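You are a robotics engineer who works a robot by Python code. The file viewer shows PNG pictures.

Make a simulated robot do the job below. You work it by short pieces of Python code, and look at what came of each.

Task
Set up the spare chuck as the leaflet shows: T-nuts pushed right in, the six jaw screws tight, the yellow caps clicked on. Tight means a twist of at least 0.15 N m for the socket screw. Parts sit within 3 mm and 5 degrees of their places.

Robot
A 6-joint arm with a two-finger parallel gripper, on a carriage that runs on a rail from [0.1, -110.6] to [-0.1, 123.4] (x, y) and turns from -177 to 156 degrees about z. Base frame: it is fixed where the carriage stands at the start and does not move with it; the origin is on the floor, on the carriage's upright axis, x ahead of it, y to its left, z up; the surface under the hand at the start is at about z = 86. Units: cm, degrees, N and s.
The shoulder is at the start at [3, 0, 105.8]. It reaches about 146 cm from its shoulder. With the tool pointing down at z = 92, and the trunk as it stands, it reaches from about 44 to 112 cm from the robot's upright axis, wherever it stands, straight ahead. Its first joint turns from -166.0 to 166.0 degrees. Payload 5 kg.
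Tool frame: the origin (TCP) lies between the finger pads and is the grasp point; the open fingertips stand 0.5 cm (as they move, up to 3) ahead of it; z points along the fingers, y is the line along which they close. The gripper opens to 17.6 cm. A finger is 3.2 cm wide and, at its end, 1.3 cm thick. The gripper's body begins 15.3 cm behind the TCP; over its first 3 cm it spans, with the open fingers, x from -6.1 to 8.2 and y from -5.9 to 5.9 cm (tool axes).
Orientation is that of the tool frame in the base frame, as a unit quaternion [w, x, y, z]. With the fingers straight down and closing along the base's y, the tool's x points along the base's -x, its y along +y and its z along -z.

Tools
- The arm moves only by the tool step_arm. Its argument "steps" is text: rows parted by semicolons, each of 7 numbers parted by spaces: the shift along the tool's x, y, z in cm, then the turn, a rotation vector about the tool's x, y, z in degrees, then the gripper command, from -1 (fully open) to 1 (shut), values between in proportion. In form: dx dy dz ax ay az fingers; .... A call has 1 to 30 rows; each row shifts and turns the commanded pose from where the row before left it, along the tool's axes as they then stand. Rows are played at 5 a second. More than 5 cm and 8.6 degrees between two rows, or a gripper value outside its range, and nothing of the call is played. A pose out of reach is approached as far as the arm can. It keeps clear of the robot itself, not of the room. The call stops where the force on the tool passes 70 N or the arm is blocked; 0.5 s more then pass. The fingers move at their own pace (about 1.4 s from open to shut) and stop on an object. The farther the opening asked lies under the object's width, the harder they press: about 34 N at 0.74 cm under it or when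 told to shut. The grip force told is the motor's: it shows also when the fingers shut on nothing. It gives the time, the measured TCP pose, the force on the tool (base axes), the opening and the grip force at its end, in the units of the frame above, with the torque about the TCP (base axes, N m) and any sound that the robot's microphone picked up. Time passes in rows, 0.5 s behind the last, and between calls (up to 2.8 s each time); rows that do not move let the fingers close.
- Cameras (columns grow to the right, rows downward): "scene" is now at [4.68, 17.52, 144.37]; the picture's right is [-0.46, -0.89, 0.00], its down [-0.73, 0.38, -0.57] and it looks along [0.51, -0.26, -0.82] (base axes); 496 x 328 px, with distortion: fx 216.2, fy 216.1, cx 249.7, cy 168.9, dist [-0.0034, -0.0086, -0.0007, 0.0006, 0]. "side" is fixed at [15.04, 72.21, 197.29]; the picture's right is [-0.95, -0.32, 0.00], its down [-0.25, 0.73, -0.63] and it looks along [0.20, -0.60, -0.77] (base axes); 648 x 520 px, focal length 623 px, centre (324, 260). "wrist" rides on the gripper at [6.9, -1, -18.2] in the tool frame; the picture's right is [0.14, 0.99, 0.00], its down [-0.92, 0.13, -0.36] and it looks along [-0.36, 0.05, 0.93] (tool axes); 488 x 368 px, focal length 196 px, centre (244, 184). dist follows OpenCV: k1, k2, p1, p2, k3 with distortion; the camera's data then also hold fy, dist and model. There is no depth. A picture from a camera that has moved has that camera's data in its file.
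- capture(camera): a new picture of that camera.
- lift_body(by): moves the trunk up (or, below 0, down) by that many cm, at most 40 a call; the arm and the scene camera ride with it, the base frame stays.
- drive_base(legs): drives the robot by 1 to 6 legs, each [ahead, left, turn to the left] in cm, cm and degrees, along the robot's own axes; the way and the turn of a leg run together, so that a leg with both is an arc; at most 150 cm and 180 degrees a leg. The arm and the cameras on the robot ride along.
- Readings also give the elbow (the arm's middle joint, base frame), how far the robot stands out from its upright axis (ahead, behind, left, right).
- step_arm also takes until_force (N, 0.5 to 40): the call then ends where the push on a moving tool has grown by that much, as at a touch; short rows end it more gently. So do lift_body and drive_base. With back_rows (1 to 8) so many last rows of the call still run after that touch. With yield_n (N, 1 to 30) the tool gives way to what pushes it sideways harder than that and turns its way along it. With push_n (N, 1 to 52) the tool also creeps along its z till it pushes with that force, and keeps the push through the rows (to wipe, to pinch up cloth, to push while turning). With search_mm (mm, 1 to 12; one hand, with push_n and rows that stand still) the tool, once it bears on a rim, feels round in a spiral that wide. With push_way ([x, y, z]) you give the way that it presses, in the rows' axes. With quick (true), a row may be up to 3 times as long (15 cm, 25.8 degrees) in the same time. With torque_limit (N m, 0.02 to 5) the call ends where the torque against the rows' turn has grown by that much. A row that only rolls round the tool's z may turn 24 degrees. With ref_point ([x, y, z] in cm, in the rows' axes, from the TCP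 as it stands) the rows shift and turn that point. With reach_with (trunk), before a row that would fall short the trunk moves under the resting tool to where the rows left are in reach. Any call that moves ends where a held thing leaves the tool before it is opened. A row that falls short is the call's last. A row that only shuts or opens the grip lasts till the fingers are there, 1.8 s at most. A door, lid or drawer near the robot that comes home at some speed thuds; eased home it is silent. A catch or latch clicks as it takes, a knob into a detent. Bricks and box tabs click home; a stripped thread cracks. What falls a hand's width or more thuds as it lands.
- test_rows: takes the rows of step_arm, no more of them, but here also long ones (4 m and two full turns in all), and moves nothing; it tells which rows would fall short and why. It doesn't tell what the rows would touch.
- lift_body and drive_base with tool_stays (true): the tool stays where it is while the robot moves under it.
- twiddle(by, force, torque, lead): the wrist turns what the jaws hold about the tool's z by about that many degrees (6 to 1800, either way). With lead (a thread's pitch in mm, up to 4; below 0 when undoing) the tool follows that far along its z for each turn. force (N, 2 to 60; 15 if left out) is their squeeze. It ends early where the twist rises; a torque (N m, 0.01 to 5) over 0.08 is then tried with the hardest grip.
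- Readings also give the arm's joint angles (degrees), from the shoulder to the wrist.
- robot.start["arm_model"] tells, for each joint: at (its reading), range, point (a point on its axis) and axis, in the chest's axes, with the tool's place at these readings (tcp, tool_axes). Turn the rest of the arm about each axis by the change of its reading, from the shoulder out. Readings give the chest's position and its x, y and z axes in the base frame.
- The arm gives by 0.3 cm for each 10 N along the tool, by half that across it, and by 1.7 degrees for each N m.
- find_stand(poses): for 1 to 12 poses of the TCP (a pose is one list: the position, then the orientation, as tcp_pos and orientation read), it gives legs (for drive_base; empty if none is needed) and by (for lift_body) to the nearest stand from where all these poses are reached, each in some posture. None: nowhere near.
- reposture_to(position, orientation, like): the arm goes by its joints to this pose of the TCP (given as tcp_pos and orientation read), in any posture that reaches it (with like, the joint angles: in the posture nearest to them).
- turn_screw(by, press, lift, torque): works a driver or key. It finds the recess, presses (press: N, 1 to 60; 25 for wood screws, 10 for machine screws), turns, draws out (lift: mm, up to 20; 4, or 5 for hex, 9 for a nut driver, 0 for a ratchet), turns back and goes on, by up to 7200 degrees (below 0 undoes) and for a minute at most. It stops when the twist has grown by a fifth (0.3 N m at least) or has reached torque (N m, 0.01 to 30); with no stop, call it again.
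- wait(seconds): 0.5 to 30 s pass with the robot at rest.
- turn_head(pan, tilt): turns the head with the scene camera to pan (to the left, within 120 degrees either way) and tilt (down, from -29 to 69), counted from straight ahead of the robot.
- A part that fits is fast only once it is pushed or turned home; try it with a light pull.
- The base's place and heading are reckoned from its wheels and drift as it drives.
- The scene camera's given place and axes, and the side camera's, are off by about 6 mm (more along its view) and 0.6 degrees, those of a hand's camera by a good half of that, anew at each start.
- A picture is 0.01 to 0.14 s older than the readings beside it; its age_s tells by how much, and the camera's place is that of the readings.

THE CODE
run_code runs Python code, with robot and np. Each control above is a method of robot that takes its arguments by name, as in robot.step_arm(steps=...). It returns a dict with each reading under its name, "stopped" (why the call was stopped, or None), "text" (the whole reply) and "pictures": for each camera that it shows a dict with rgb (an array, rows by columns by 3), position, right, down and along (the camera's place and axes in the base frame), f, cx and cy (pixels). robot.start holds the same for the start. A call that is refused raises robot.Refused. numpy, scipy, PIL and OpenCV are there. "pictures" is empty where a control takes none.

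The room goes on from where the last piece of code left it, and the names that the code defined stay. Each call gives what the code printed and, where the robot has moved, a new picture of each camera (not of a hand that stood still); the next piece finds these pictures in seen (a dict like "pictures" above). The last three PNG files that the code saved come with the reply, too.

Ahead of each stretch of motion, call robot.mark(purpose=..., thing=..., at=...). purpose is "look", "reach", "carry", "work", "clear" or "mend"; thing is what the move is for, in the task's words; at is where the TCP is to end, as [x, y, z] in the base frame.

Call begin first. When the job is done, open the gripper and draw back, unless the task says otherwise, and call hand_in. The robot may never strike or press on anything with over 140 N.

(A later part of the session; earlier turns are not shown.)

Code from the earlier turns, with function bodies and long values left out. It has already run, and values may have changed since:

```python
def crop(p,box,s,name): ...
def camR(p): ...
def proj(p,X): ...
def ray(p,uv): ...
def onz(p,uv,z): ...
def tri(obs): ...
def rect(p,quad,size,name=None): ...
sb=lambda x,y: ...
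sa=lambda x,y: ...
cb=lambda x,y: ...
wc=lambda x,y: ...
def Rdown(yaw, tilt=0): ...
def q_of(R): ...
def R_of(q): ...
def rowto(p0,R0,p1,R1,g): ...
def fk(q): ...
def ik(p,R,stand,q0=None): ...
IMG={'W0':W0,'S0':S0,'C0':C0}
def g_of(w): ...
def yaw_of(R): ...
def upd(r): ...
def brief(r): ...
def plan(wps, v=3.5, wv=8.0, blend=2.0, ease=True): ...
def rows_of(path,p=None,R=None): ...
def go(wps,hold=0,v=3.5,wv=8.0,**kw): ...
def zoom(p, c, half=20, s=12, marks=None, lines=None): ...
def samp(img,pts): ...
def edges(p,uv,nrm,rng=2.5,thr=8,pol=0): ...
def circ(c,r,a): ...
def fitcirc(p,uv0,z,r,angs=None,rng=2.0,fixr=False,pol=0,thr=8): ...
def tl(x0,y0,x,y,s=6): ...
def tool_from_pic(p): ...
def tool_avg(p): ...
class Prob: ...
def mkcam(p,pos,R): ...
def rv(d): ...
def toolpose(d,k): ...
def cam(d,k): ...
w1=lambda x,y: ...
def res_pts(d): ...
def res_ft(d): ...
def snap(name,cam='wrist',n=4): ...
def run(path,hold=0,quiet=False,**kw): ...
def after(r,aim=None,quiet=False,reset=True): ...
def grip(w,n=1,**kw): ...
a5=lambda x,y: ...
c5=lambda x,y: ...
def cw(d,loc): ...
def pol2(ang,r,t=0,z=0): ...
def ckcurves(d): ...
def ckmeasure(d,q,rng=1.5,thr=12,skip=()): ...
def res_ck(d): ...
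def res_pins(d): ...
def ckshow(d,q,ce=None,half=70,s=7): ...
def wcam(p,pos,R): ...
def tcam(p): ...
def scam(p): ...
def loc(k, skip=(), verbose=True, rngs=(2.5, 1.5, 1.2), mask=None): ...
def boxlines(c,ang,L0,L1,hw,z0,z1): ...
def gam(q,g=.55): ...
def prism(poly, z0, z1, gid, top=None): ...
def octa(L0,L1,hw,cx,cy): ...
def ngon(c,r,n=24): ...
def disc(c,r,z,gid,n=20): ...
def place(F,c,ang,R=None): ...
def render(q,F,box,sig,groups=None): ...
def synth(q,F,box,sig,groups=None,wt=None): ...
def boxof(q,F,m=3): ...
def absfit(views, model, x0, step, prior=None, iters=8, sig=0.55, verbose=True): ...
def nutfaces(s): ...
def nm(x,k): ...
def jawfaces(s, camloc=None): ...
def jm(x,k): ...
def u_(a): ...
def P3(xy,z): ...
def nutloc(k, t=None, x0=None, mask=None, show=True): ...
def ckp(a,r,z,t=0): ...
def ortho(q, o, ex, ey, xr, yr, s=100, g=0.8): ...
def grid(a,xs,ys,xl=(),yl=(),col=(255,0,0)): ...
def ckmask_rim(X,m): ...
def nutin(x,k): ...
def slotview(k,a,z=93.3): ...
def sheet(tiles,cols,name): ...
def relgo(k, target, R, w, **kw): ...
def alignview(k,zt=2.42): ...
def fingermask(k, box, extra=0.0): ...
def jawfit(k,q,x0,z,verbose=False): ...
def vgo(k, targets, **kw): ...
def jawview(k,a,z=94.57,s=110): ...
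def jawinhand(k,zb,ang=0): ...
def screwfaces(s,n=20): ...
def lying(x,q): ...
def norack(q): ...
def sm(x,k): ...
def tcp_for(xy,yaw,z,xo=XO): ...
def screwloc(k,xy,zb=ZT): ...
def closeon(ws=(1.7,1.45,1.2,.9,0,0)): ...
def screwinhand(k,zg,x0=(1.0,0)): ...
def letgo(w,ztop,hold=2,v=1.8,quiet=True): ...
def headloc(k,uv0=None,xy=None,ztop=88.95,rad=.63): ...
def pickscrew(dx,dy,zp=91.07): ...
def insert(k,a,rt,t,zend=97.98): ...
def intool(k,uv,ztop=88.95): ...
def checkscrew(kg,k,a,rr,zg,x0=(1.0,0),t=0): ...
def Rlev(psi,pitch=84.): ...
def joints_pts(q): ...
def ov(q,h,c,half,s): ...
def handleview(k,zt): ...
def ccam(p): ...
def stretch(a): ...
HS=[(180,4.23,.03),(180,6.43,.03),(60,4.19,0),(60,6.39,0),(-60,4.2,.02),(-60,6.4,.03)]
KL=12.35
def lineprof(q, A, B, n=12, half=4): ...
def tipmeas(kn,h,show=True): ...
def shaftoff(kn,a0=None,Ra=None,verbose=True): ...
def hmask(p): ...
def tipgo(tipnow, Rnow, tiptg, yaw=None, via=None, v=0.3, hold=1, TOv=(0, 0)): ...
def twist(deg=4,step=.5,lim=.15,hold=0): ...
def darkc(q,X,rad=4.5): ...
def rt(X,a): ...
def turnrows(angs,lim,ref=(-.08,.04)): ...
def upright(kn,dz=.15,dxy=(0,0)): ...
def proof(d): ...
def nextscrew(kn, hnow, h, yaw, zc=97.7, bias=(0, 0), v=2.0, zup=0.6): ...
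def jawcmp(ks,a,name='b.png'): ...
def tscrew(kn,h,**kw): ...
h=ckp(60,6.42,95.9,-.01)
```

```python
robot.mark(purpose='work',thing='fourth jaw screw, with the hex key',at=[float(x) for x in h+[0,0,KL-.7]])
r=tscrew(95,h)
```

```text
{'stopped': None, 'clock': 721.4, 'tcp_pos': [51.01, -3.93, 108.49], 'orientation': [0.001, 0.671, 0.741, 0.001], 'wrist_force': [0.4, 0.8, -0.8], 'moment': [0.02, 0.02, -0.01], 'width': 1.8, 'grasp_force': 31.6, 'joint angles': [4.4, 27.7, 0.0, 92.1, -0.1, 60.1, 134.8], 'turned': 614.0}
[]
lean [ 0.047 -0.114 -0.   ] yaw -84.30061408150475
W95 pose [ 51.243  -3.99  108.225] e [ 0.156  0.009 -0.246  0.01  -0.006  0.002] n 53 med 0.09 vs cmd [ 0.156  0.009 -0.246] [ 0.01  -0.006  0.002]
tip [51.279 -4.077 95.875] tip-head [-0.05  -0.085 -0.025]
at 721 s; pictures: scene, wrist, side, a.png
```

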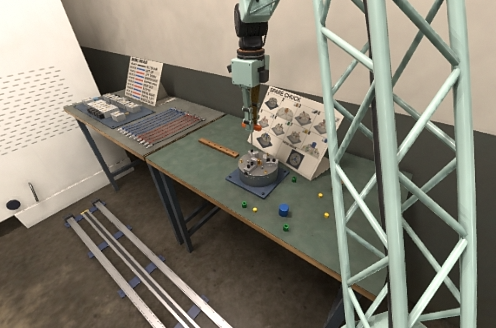

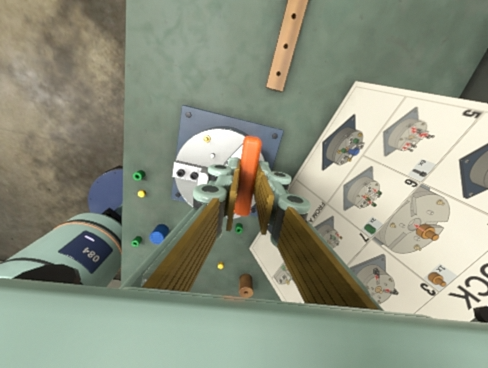

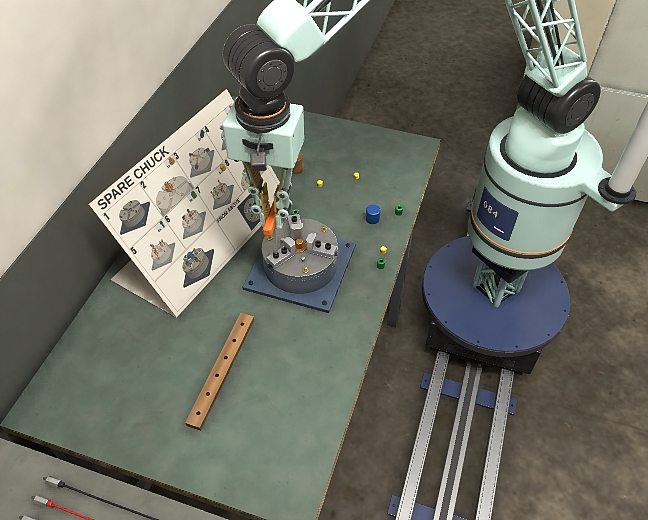

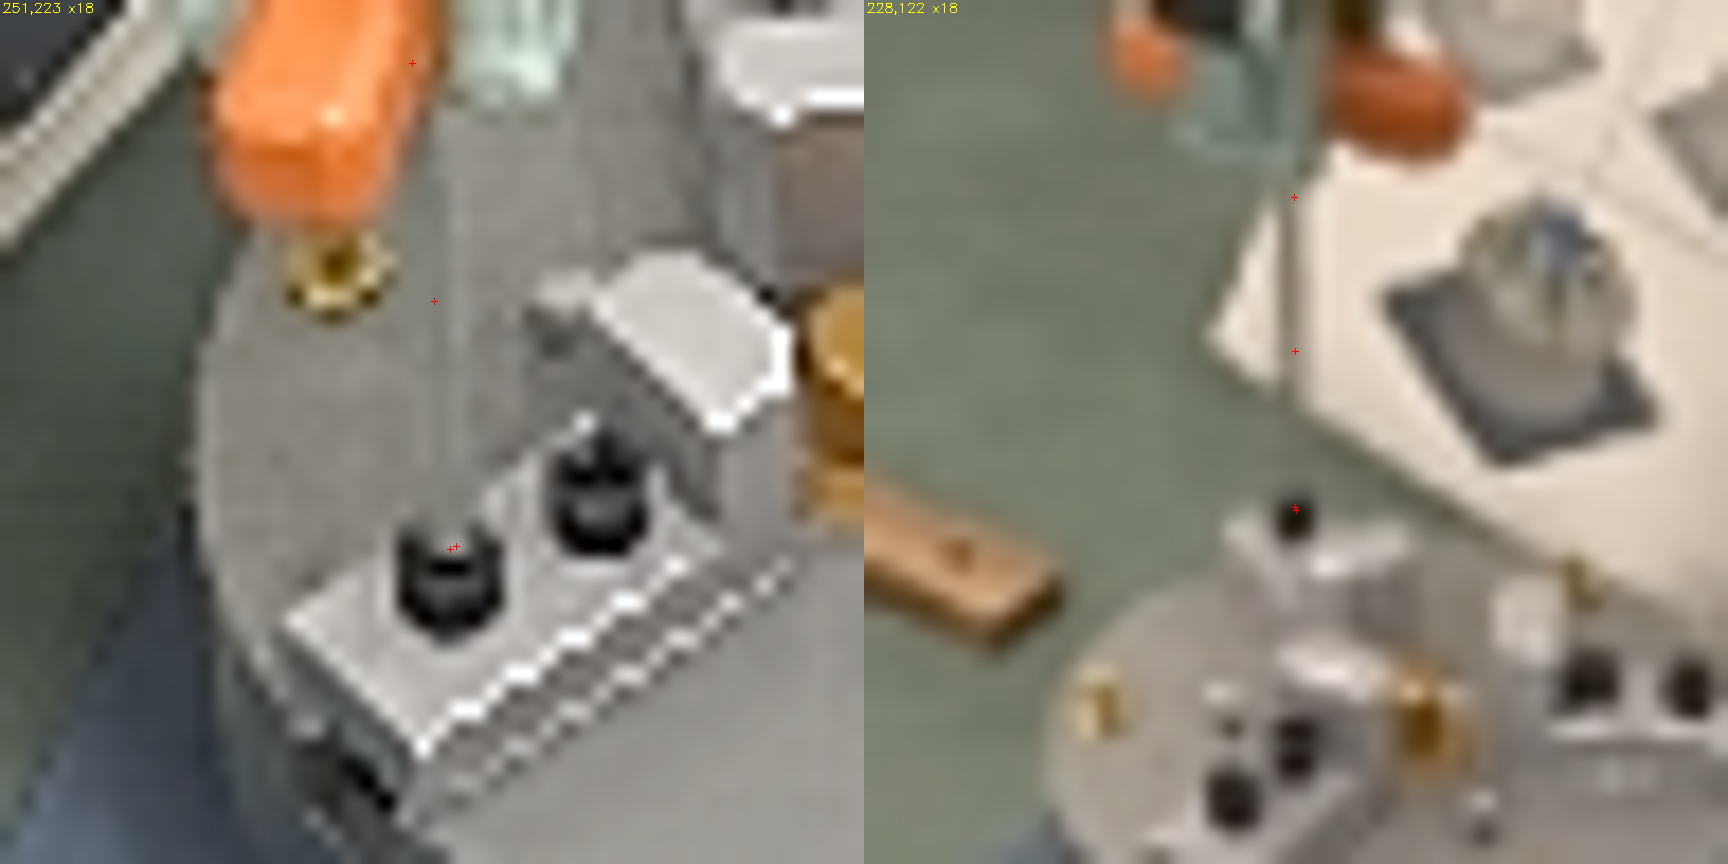

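```python
ks=('W73','W77','W83','W86','W90','W91','W92','W94','W95')
t=[zoom(gam(IMG[k],.8),(248,176),46,6,[(252,136),(243,216)]) for k in ks]
sheet(t,3,'a.png')
def hpose(k):
    a=IMG[k]['rgb'].astype(float); m=np.clip((a[...,0]-a[...,1])/(a[...,0]+20)-.12,0,.2)/.2
    return np.round([150-m[128:150,250:255].sum(0).mean(),200+m[200:222,241:245].sum(0).mean()],2)
for k in ks: print(k,hpose(k))
```

```text
W73 [136.34 216.5 ]
W77 [136.59 216.3 ]
W83 [136.72 216.  ]
W86 [136.85 215.97]
W90 [136.97 216.29]
W91 [136.85 216.24]
W92 [136.87 215.98]
W94 [135.86 216.06]
W95 [135.97 216.23]
at 721 s; pictures: a.png
```

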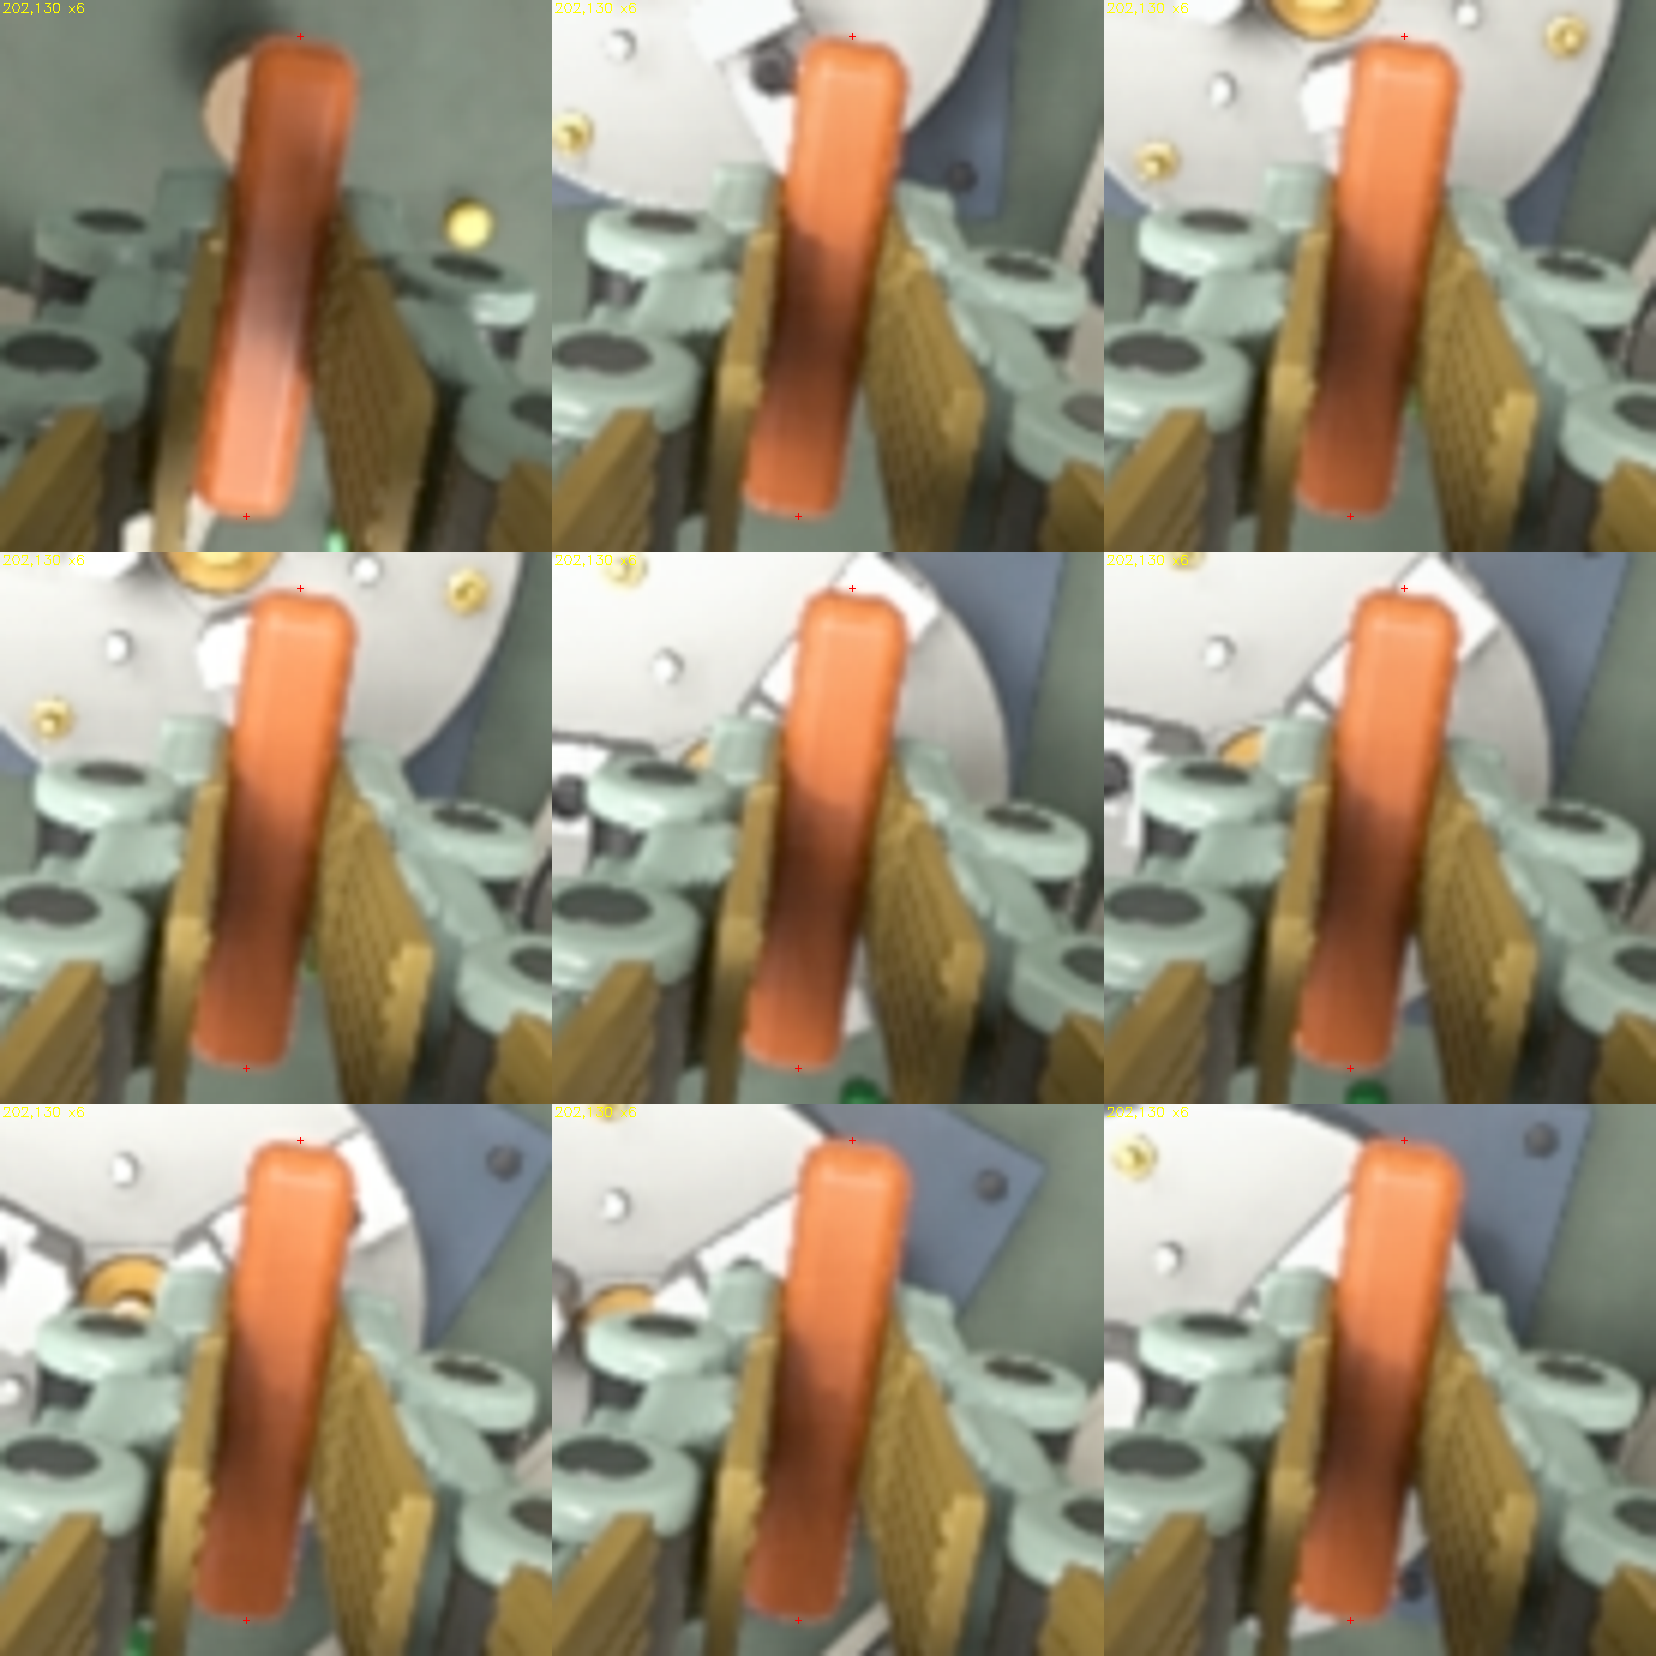

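```python
r=tscrew(96,h)
```

```text
{'stopped': None, 'clock': 768.8, 'tcp_pos': [51.26, -4.01, 108.16], 'orientation': [-0.001, 0.671, 0.742, 0.0], 'wrist_force': [-0.7, -0.5, 0.0], 'moment': [0.03, -0.02, -0.01], 'width': 1.8, 'grasp_force': 31.4, 'joint angles': [4.5, 27.9, 0.0, 92.1, 0.0, 59.9, 134.6], 'turned': 784.0}
[]
lean [0.034 0.089 0.   ] yaw -84.32678578301953
W96 pose [ 51.28   -3.997 107.983] e [ 0.036  0.064 -0.181  0.015 -0.005  0.   ] n 54 med 0.11 vs cmd [ 0.036  0.064 -0.181] [ 0.015 -0.005  0.   ]
tip [51.272 -4.086 95.633] tip-head [-0.056 -0.094 -0.267]
at 769 s; pictures: scene, wrist, side, a.png
```

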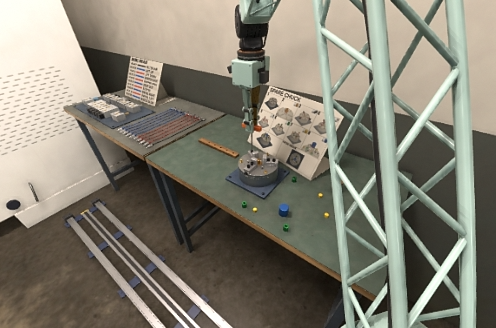

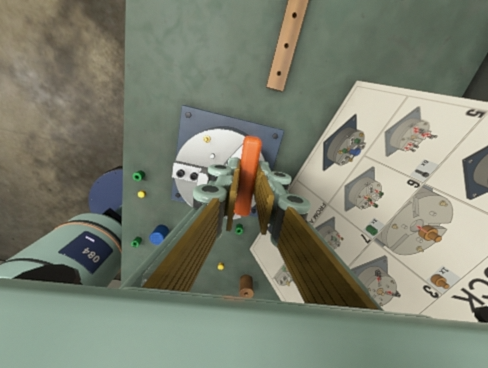

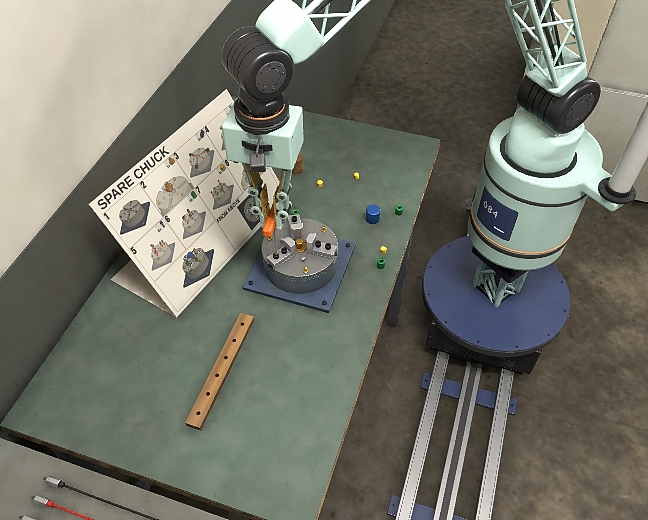

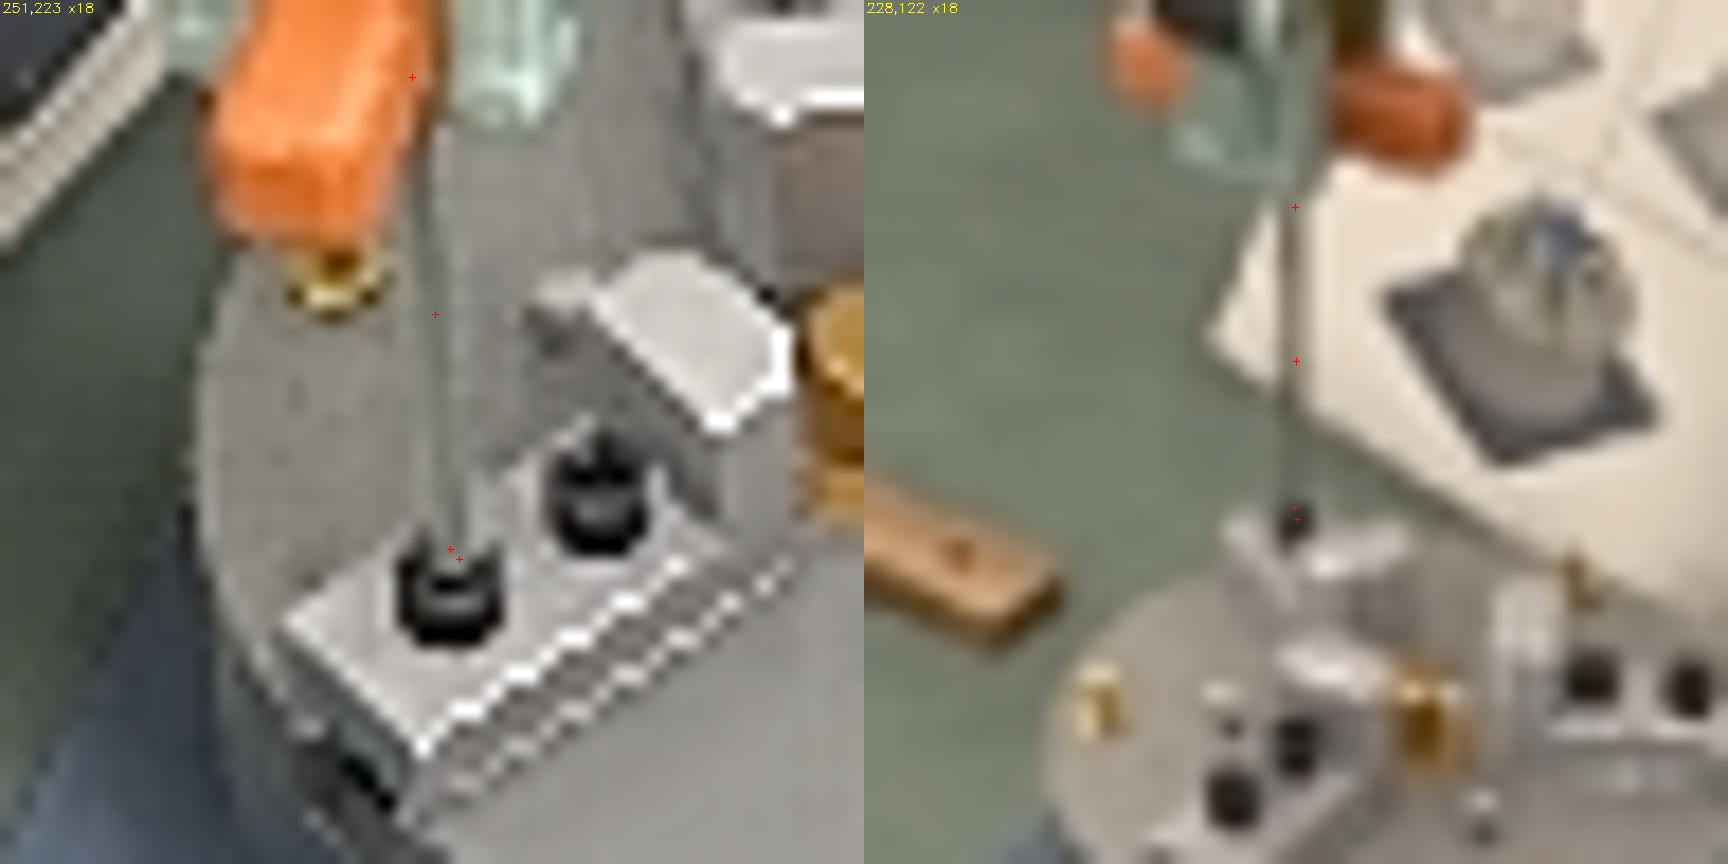

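```python
r=tscrew(97,h)
```

```text
{'stopped': 'the twist has grown', 'clock': 775.0, 'tcp_pos': [51.13, -4.0, 107.52], 'orientation': [-0.001, -0.528, 0.849, 0.0], 'wrist_force': [0.1, -0.1, 0.3], 'moment': [-0.03, 0.0, -0.01], 'width': 1.8, 'grasp_force': 31.3, 'joint angles': [4.5, 28.2, 0.0, 92.4, -0.1, 59.4, -13.3], 'turned': 29.0}
[]
lean [-0.053  0.039 -0.   ] yaw 63.74762755028341
W97 pose [ 51.275  -4.049 107.53 ] e [ 0.139 -0.046 -0.023 -0.006 -0.008  0.003] n 94 med 0.12 vs cmd [ 0.139 -0.046 -0.023] [-0.006 -0.008  0.003]
tip [51.313 -3.972 95.18 ] tip-head [-0.015  0.02  -0.72 ]
at 775 s; pictures: scene, wrist, side, a.png
```

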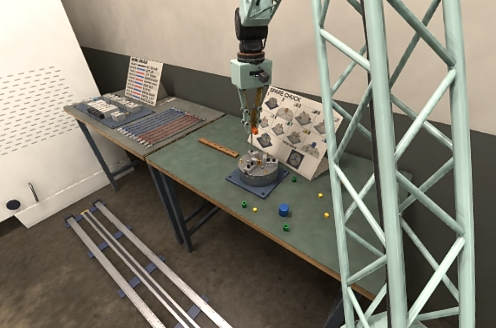

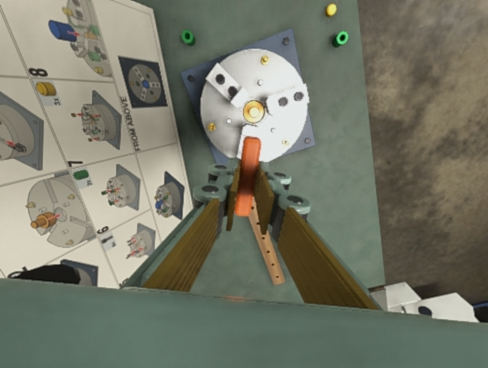

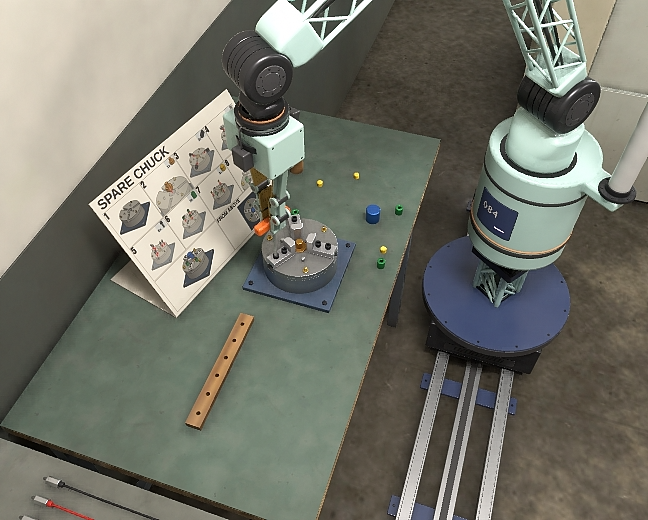

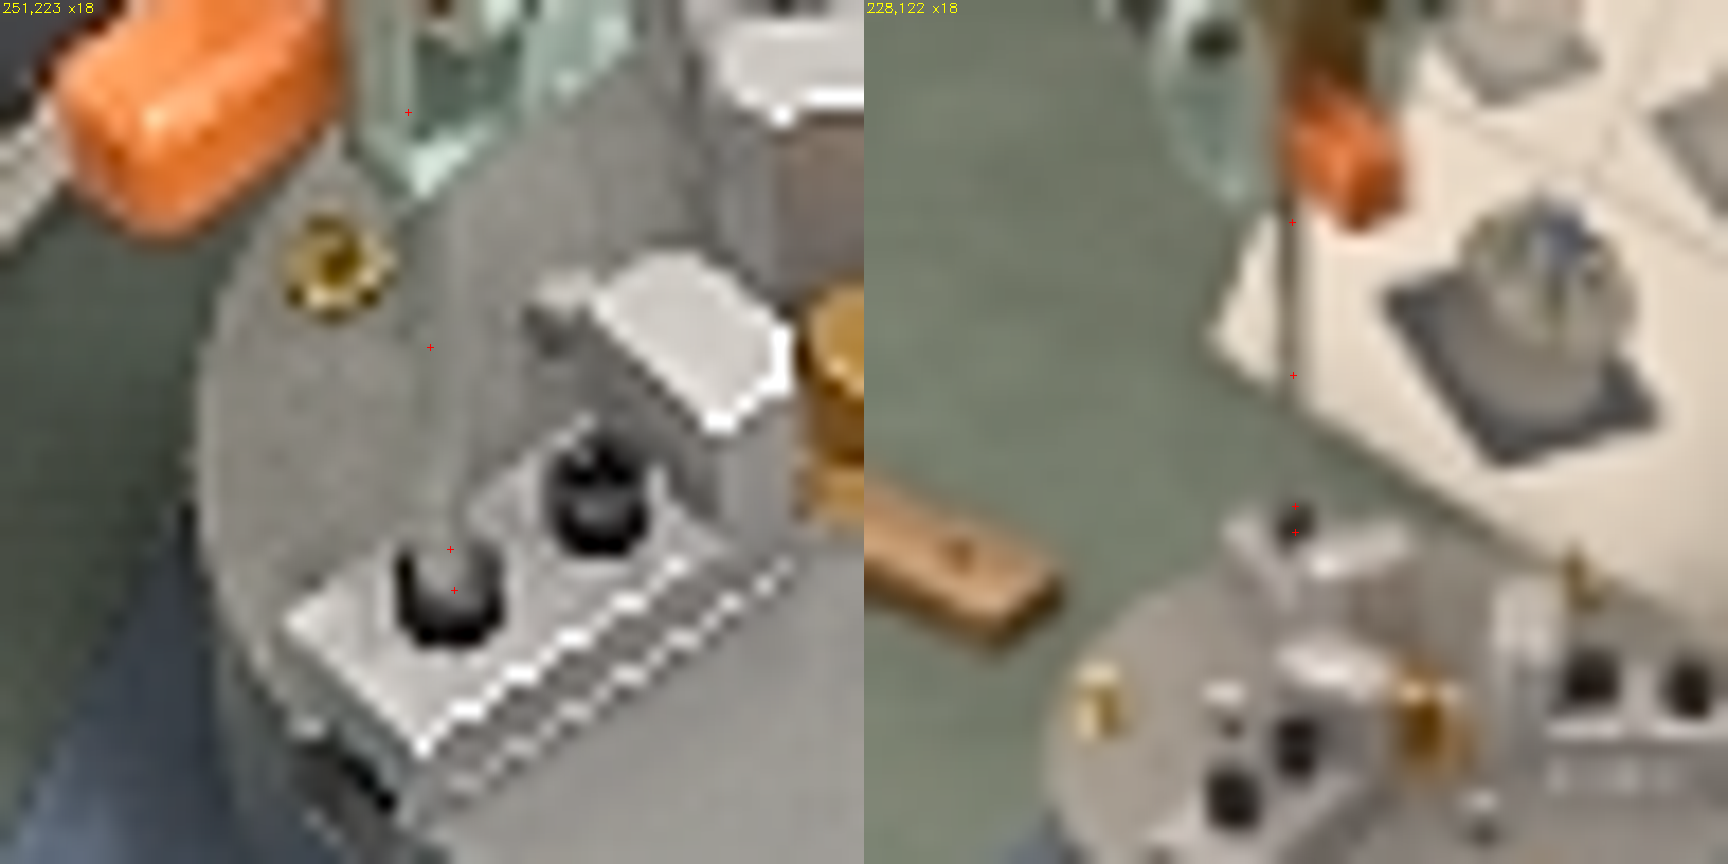

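```python
r=turnrows([.8]*30,.25,ref=(-.1,0))
q=IMG['W97']['q']; print([rt(onz(q,darkc(q,ckp(a,r_,z),5.5),z),a) for (a,r_,t_),z in zip((HS[0],HS[1],HS[4],HS[5]),(95.55,95.55,95.15,95.15))])
sheet([jawview('W97',-60,96.8,100),jawview('W97',-60,94.75,100),jawview('W97',180,96.8,100),jawview('W97',180,95.9,100)],4,'b.png')
```

```text
turn stopped in row 13: the torque grew by the amount asked; the commanded pose is now the measured one M [0.0, -0.01, 0.15] F [1.0, 0.1, 0.2] yaw 63.74762755028341 -> 54.71901361566373 p [ 51.19   -3.96  107.612] []
[array([4.21, 0.07]), array([6.43, 0.07]), array([4.16, 0.06]), array([6.44, 0.01])]
at 778 s; pictures: scene, wrist, side, b.png
```

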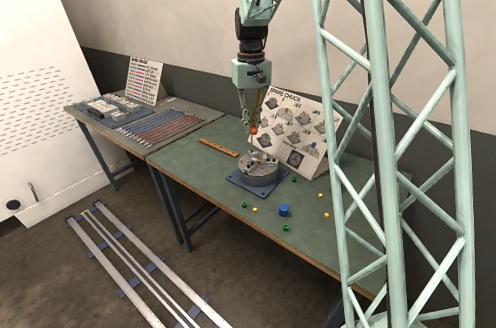

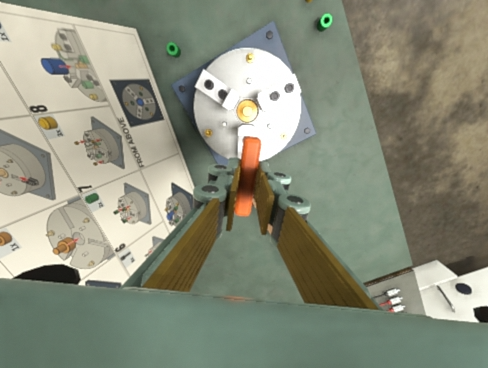

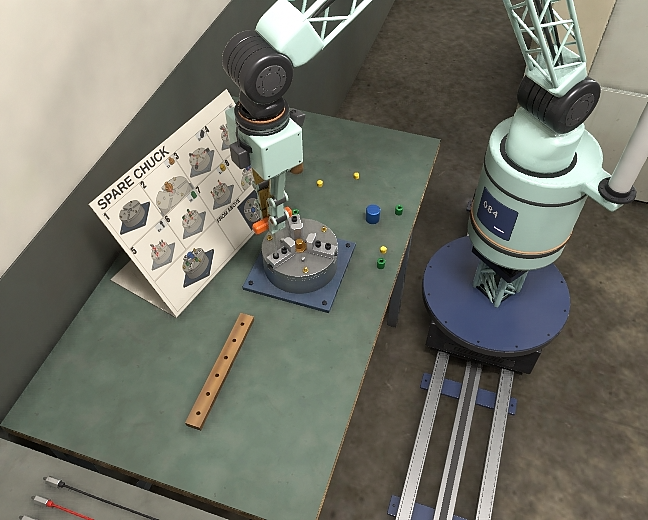

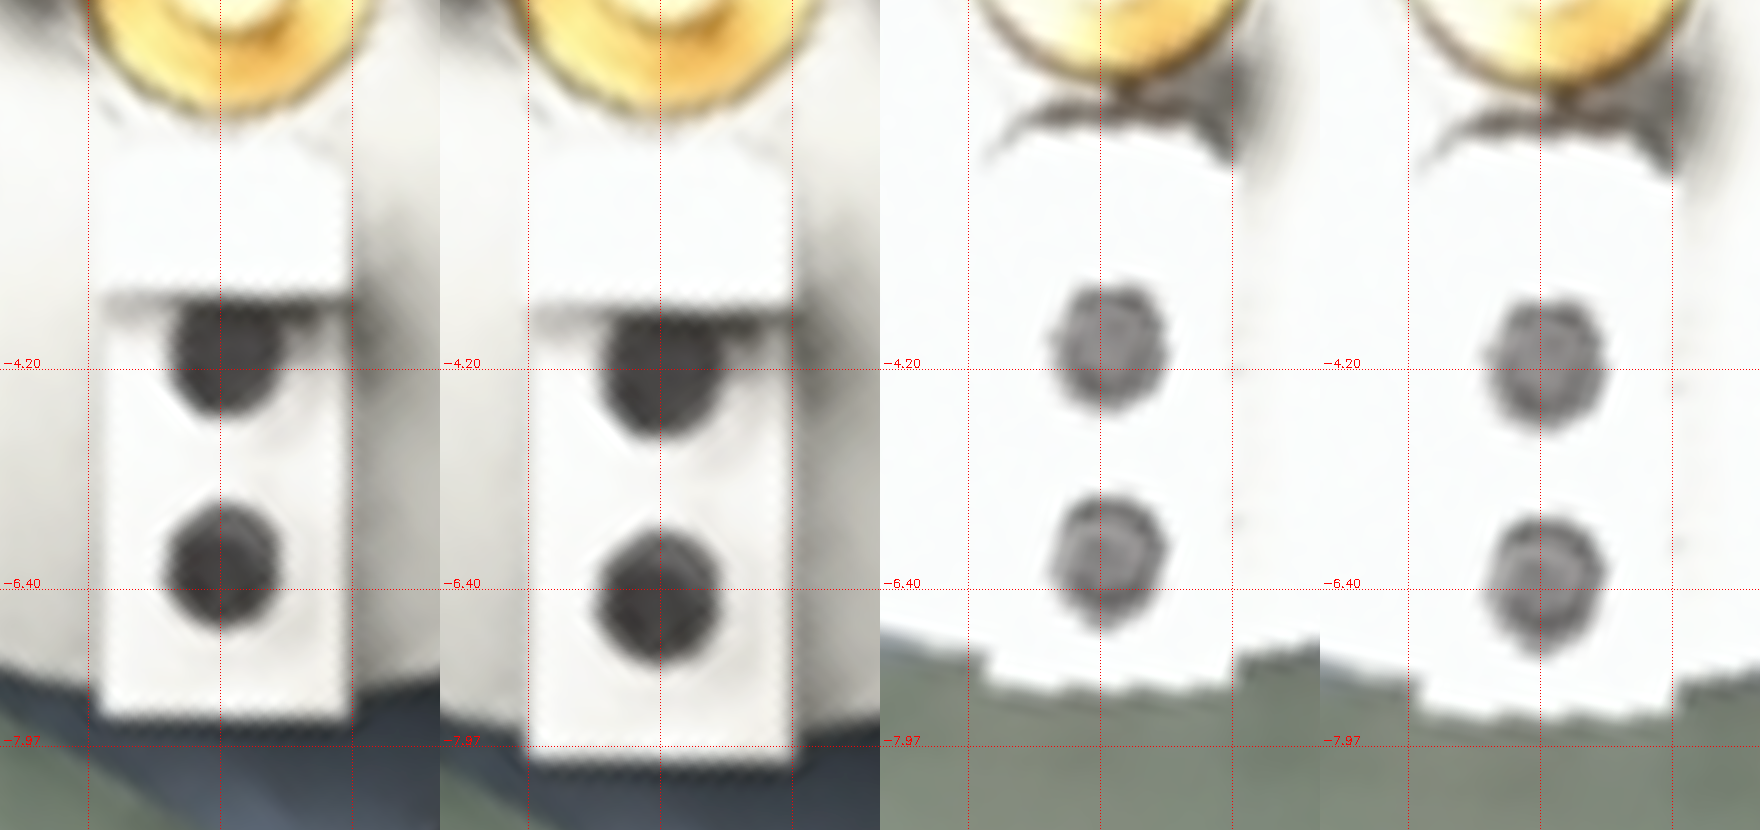

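```python
h=ckp(180,6.42,95.9,.04)
robot.mark(purpose='carry',thing='hex key to the fifth jaw screw',at=[float(x) for x in h+[0,0,KL+.6]])
r=nextscrew(98,None,h,110,bias=-.05*u_(180)[:2])
tipmeas(99,h)
```

```text
W98 pose [ 51.255  -4.051 107.505] e [ 0.065 -0.092 -0.106 -0.005 -0.007  0.003] n 92 med 0.13 vs cmd [ 0.065 -0.092 -0.106] [-0.005 -0.007  0.003]
tip now [51.316 -3.978 95.155]
t 781.8 p [41.7, -9.64, 108.84] yaw 109.95 z [0.002, -0.001, -1.0] F [0.2, 0.5, -0.2] M [0.01, -0.03, 0.0] w 1.8 gf 30.8 stop None
   | joints allow a turn about the tool's z of: [230.0, -110.0]
   aim [ 41.77  -9.68 108.85] err [-0.07  0.04 -0.01] [-0.05 -0.   -0.  ] [-0.07 -0.09 -0.05] [-0.16 -0.13 -0.05]
W99 pose [ 41.776  -9.711 108.83 ] e [ 0.062 -0.049 -0.013 -0.008 -0.011 -0.002] n 77 med 0.09 vs cmd [ 0.002 -0.03  -0.02 ] [-0.118 -0.125 -0.051]
tip [41.769 -9.643 96.479] tip-head [ 0.079 -0.056  0.579]
at 782 s; pictures: scene, wrist, side, a.png
```

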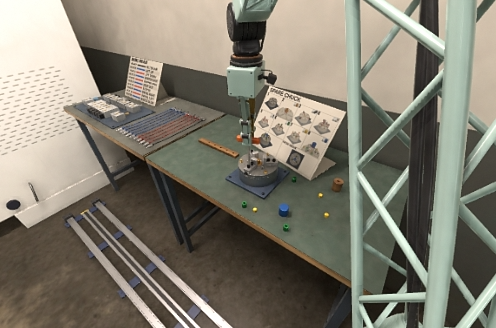

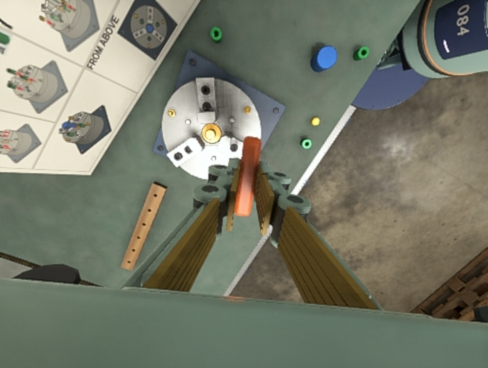

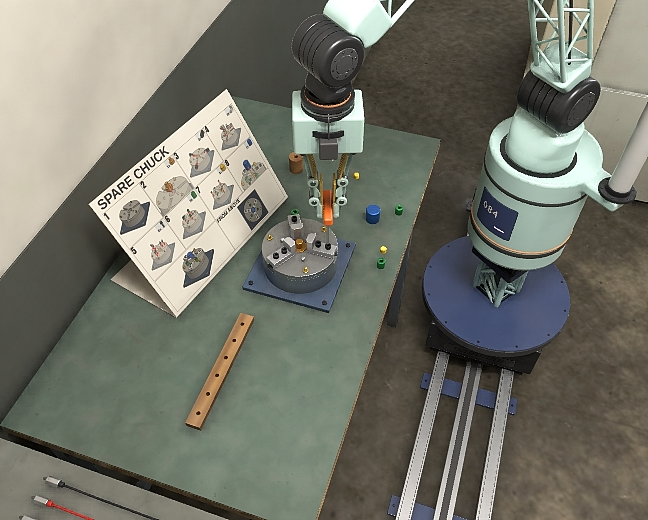

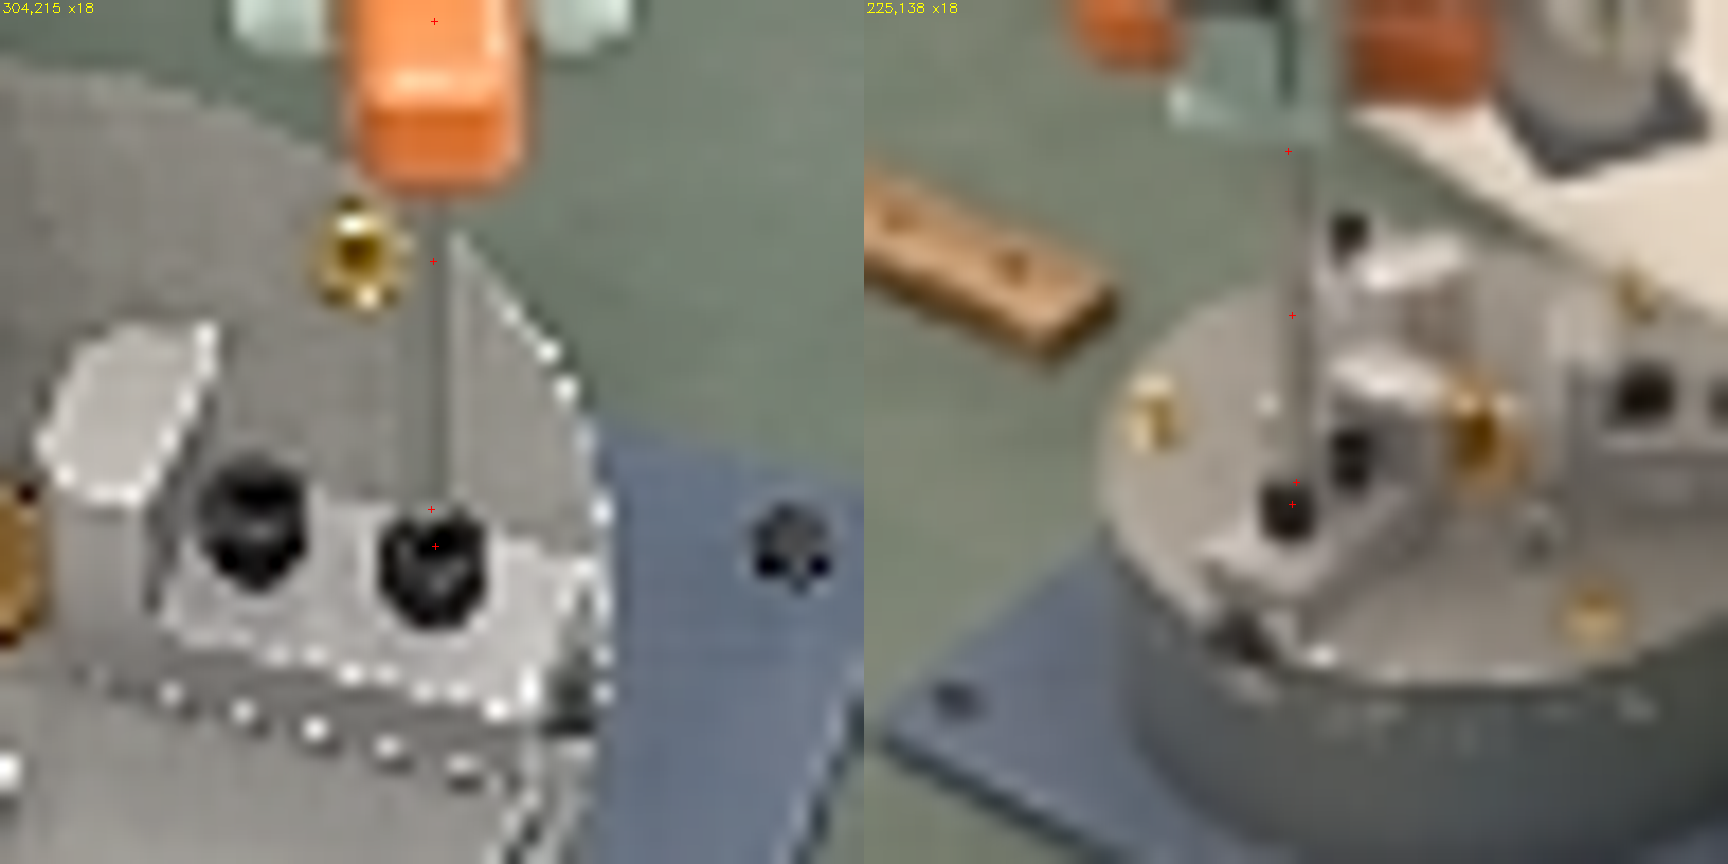

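```python
robot.mark(purpose='work',thing='fifth jaw screw, with the hex key',at=[float(x) for x in h+[0,0,KL-.7]])
r=tscrew(100,h)
def jawcmp(ks,a,name='b.png',ro=4.2):
    t=[]
    for k in ks:
        q=scam(IMG['S%d'%k]); t.append(zoom(gam(q,.8),proj(q,ckp(a,4.8,95.2))[0],21,14,[proj(q,ckp(a,r_,z,tt))[0] for r_,z in ((7.97,94.75),(3.3,96.8)) for tt in (-1.32,1.32)]+[proj(q,ckp(a,r_,95.5))[0] for r_ in (4.2,6.4)]))
    sheet(t,3,name)
    for k in ks:
        q=scam(IMG['S%d'%k]); c=darkc(q,ckp(a,ro,95.5),4.2); print(k,'other head side',rt(onz(q,c,95.5),a))
jawcmp((99,100),180)
```

```text
{'stopped': None, 'clock': 838.4, 'tcp_pos': [41.61, -9.44, 108.4], 'orientation': [-0.004, 0.633, 0.774, -0.001], 'wrist_force': [0.0, -0.5, -0.3], 'moment': [0.01, -0.05, -0.01], 'width': 1.8, 'grasp_force': 30.4, 'joint angles': [1.4, 19.9, 0.0, 105.6, 0.5, 54.7, 131.6], 'turned': 391.0}
[]
lean [0.152 0.484 0.001] yaw -78.52002227447308
W100 pose [ 41.756  -9.49  108.413] e [ 0.099 -0.046 -0.045  0.005 -0.001 -0.002] n 63 med 0.09 vs cmd [ 0.099 -0.046 -0.045] [ 0.005 -0.001 -0.002]
tip [41.672 -9.554 96.063] tip-head [-0.018  0.033  0.163]
99 other head side [4.17 0.03]
100 other head side [ 4.21 -0.02]
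at 838 s; pictures: scene, wrist, side, a.png, b.png
```

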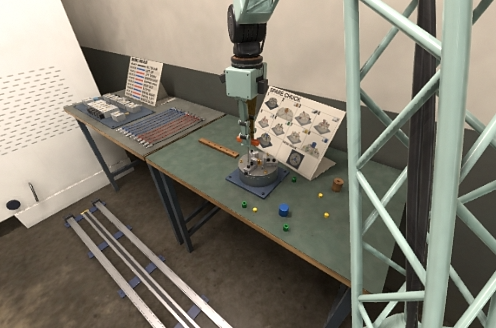

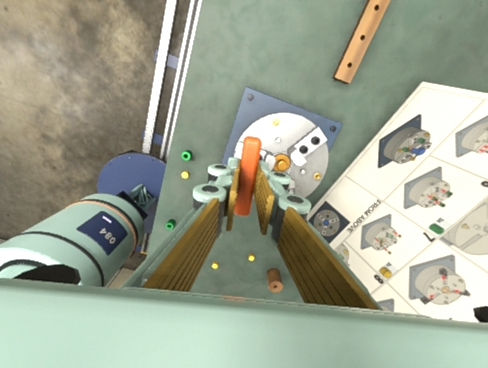

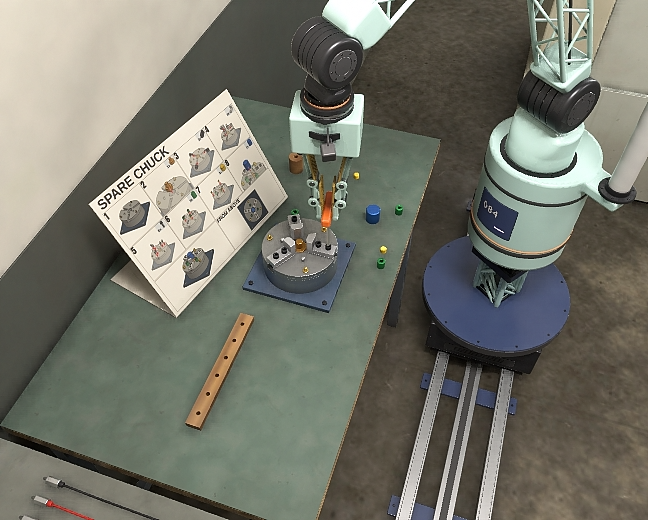

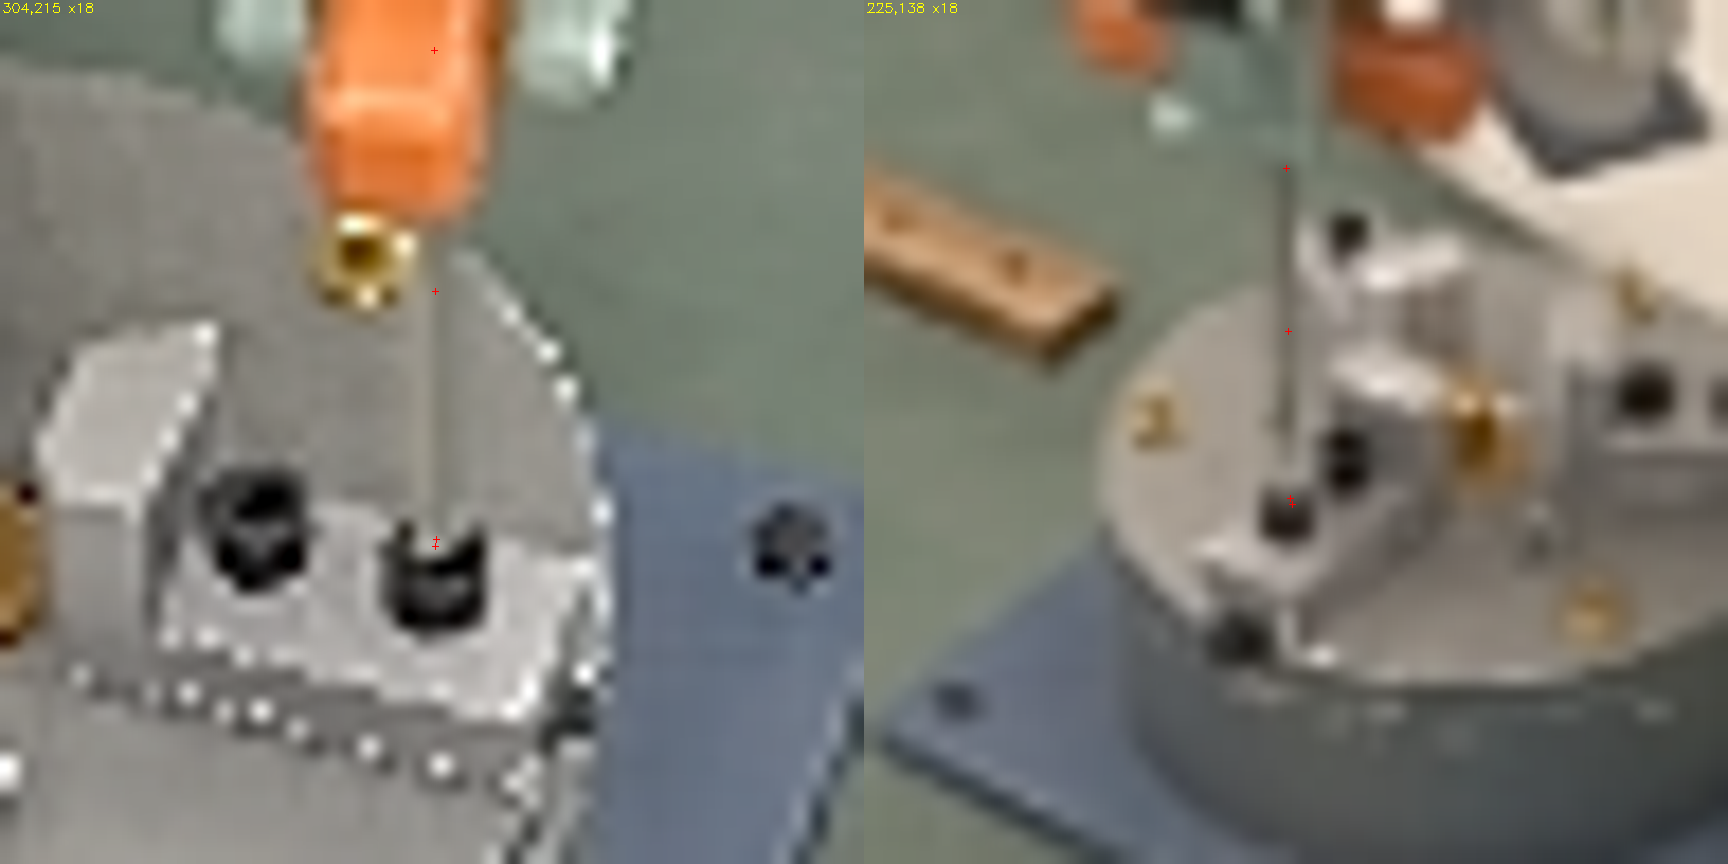

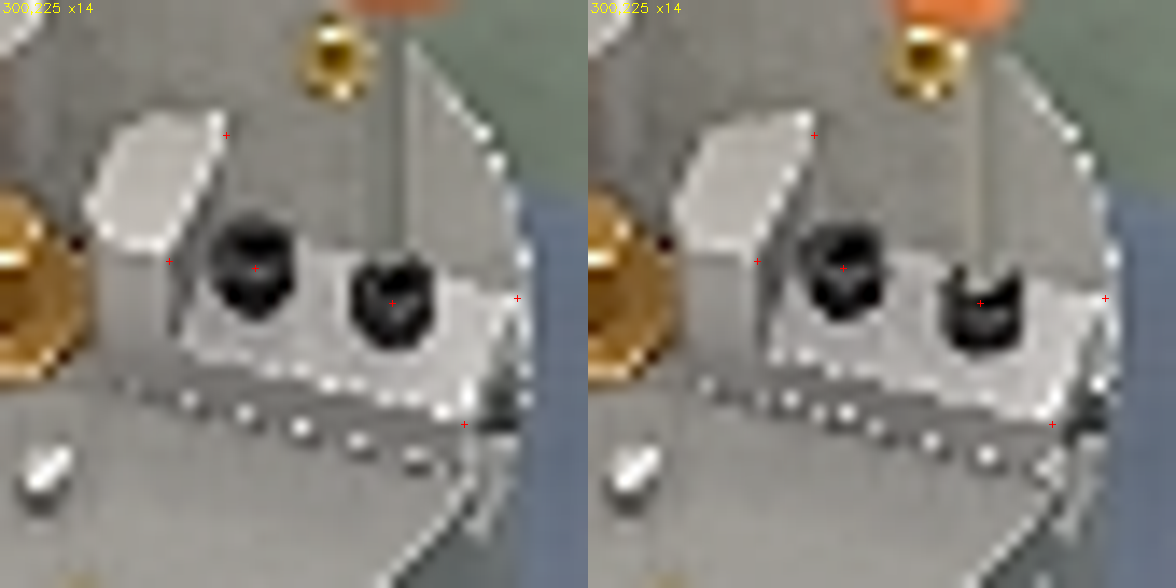

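```python
r=tscrew(101,h); jawcmp((99,101),180)
```

```text
{'stopped': None, 'clock': 890.9, 'tcp_pos': [41.55, -9.41, 107.98], 'orientation': [0.003, 0.63, 0.777, 0.001], 'wrist_force': [-0.6, -0.5, -0.2], 'moment': [-0.02, 0.01, 0.01], 'width': 1.8, 'grasp_force': 30.7, 'joint angles': [1.0, 19.8, 0.0, 106.0, -0.4, 54.0, 132.2], 'turned': 717.0}
[]
lean [-0.124 -0.272  0.   ] yaw -78.11096498240953
W101 pose [ 41.683  -9.409 108.086] e [ 0.098  0.068  0.035  0.012 -0.005  0.002] n 62 med 0.08 vs cmd [0.098 0.068 0.035] [ 0.012 -0.005  0.002]
tip [41.764 -9.531 95.737] tip-head [ 0.074  0.056 -0.163]
99 other head side [4.17 0.03]
101 other head side [4.14 0.01]
at 891 s; pictures: scene, wrist, side, a.png, b.png
```

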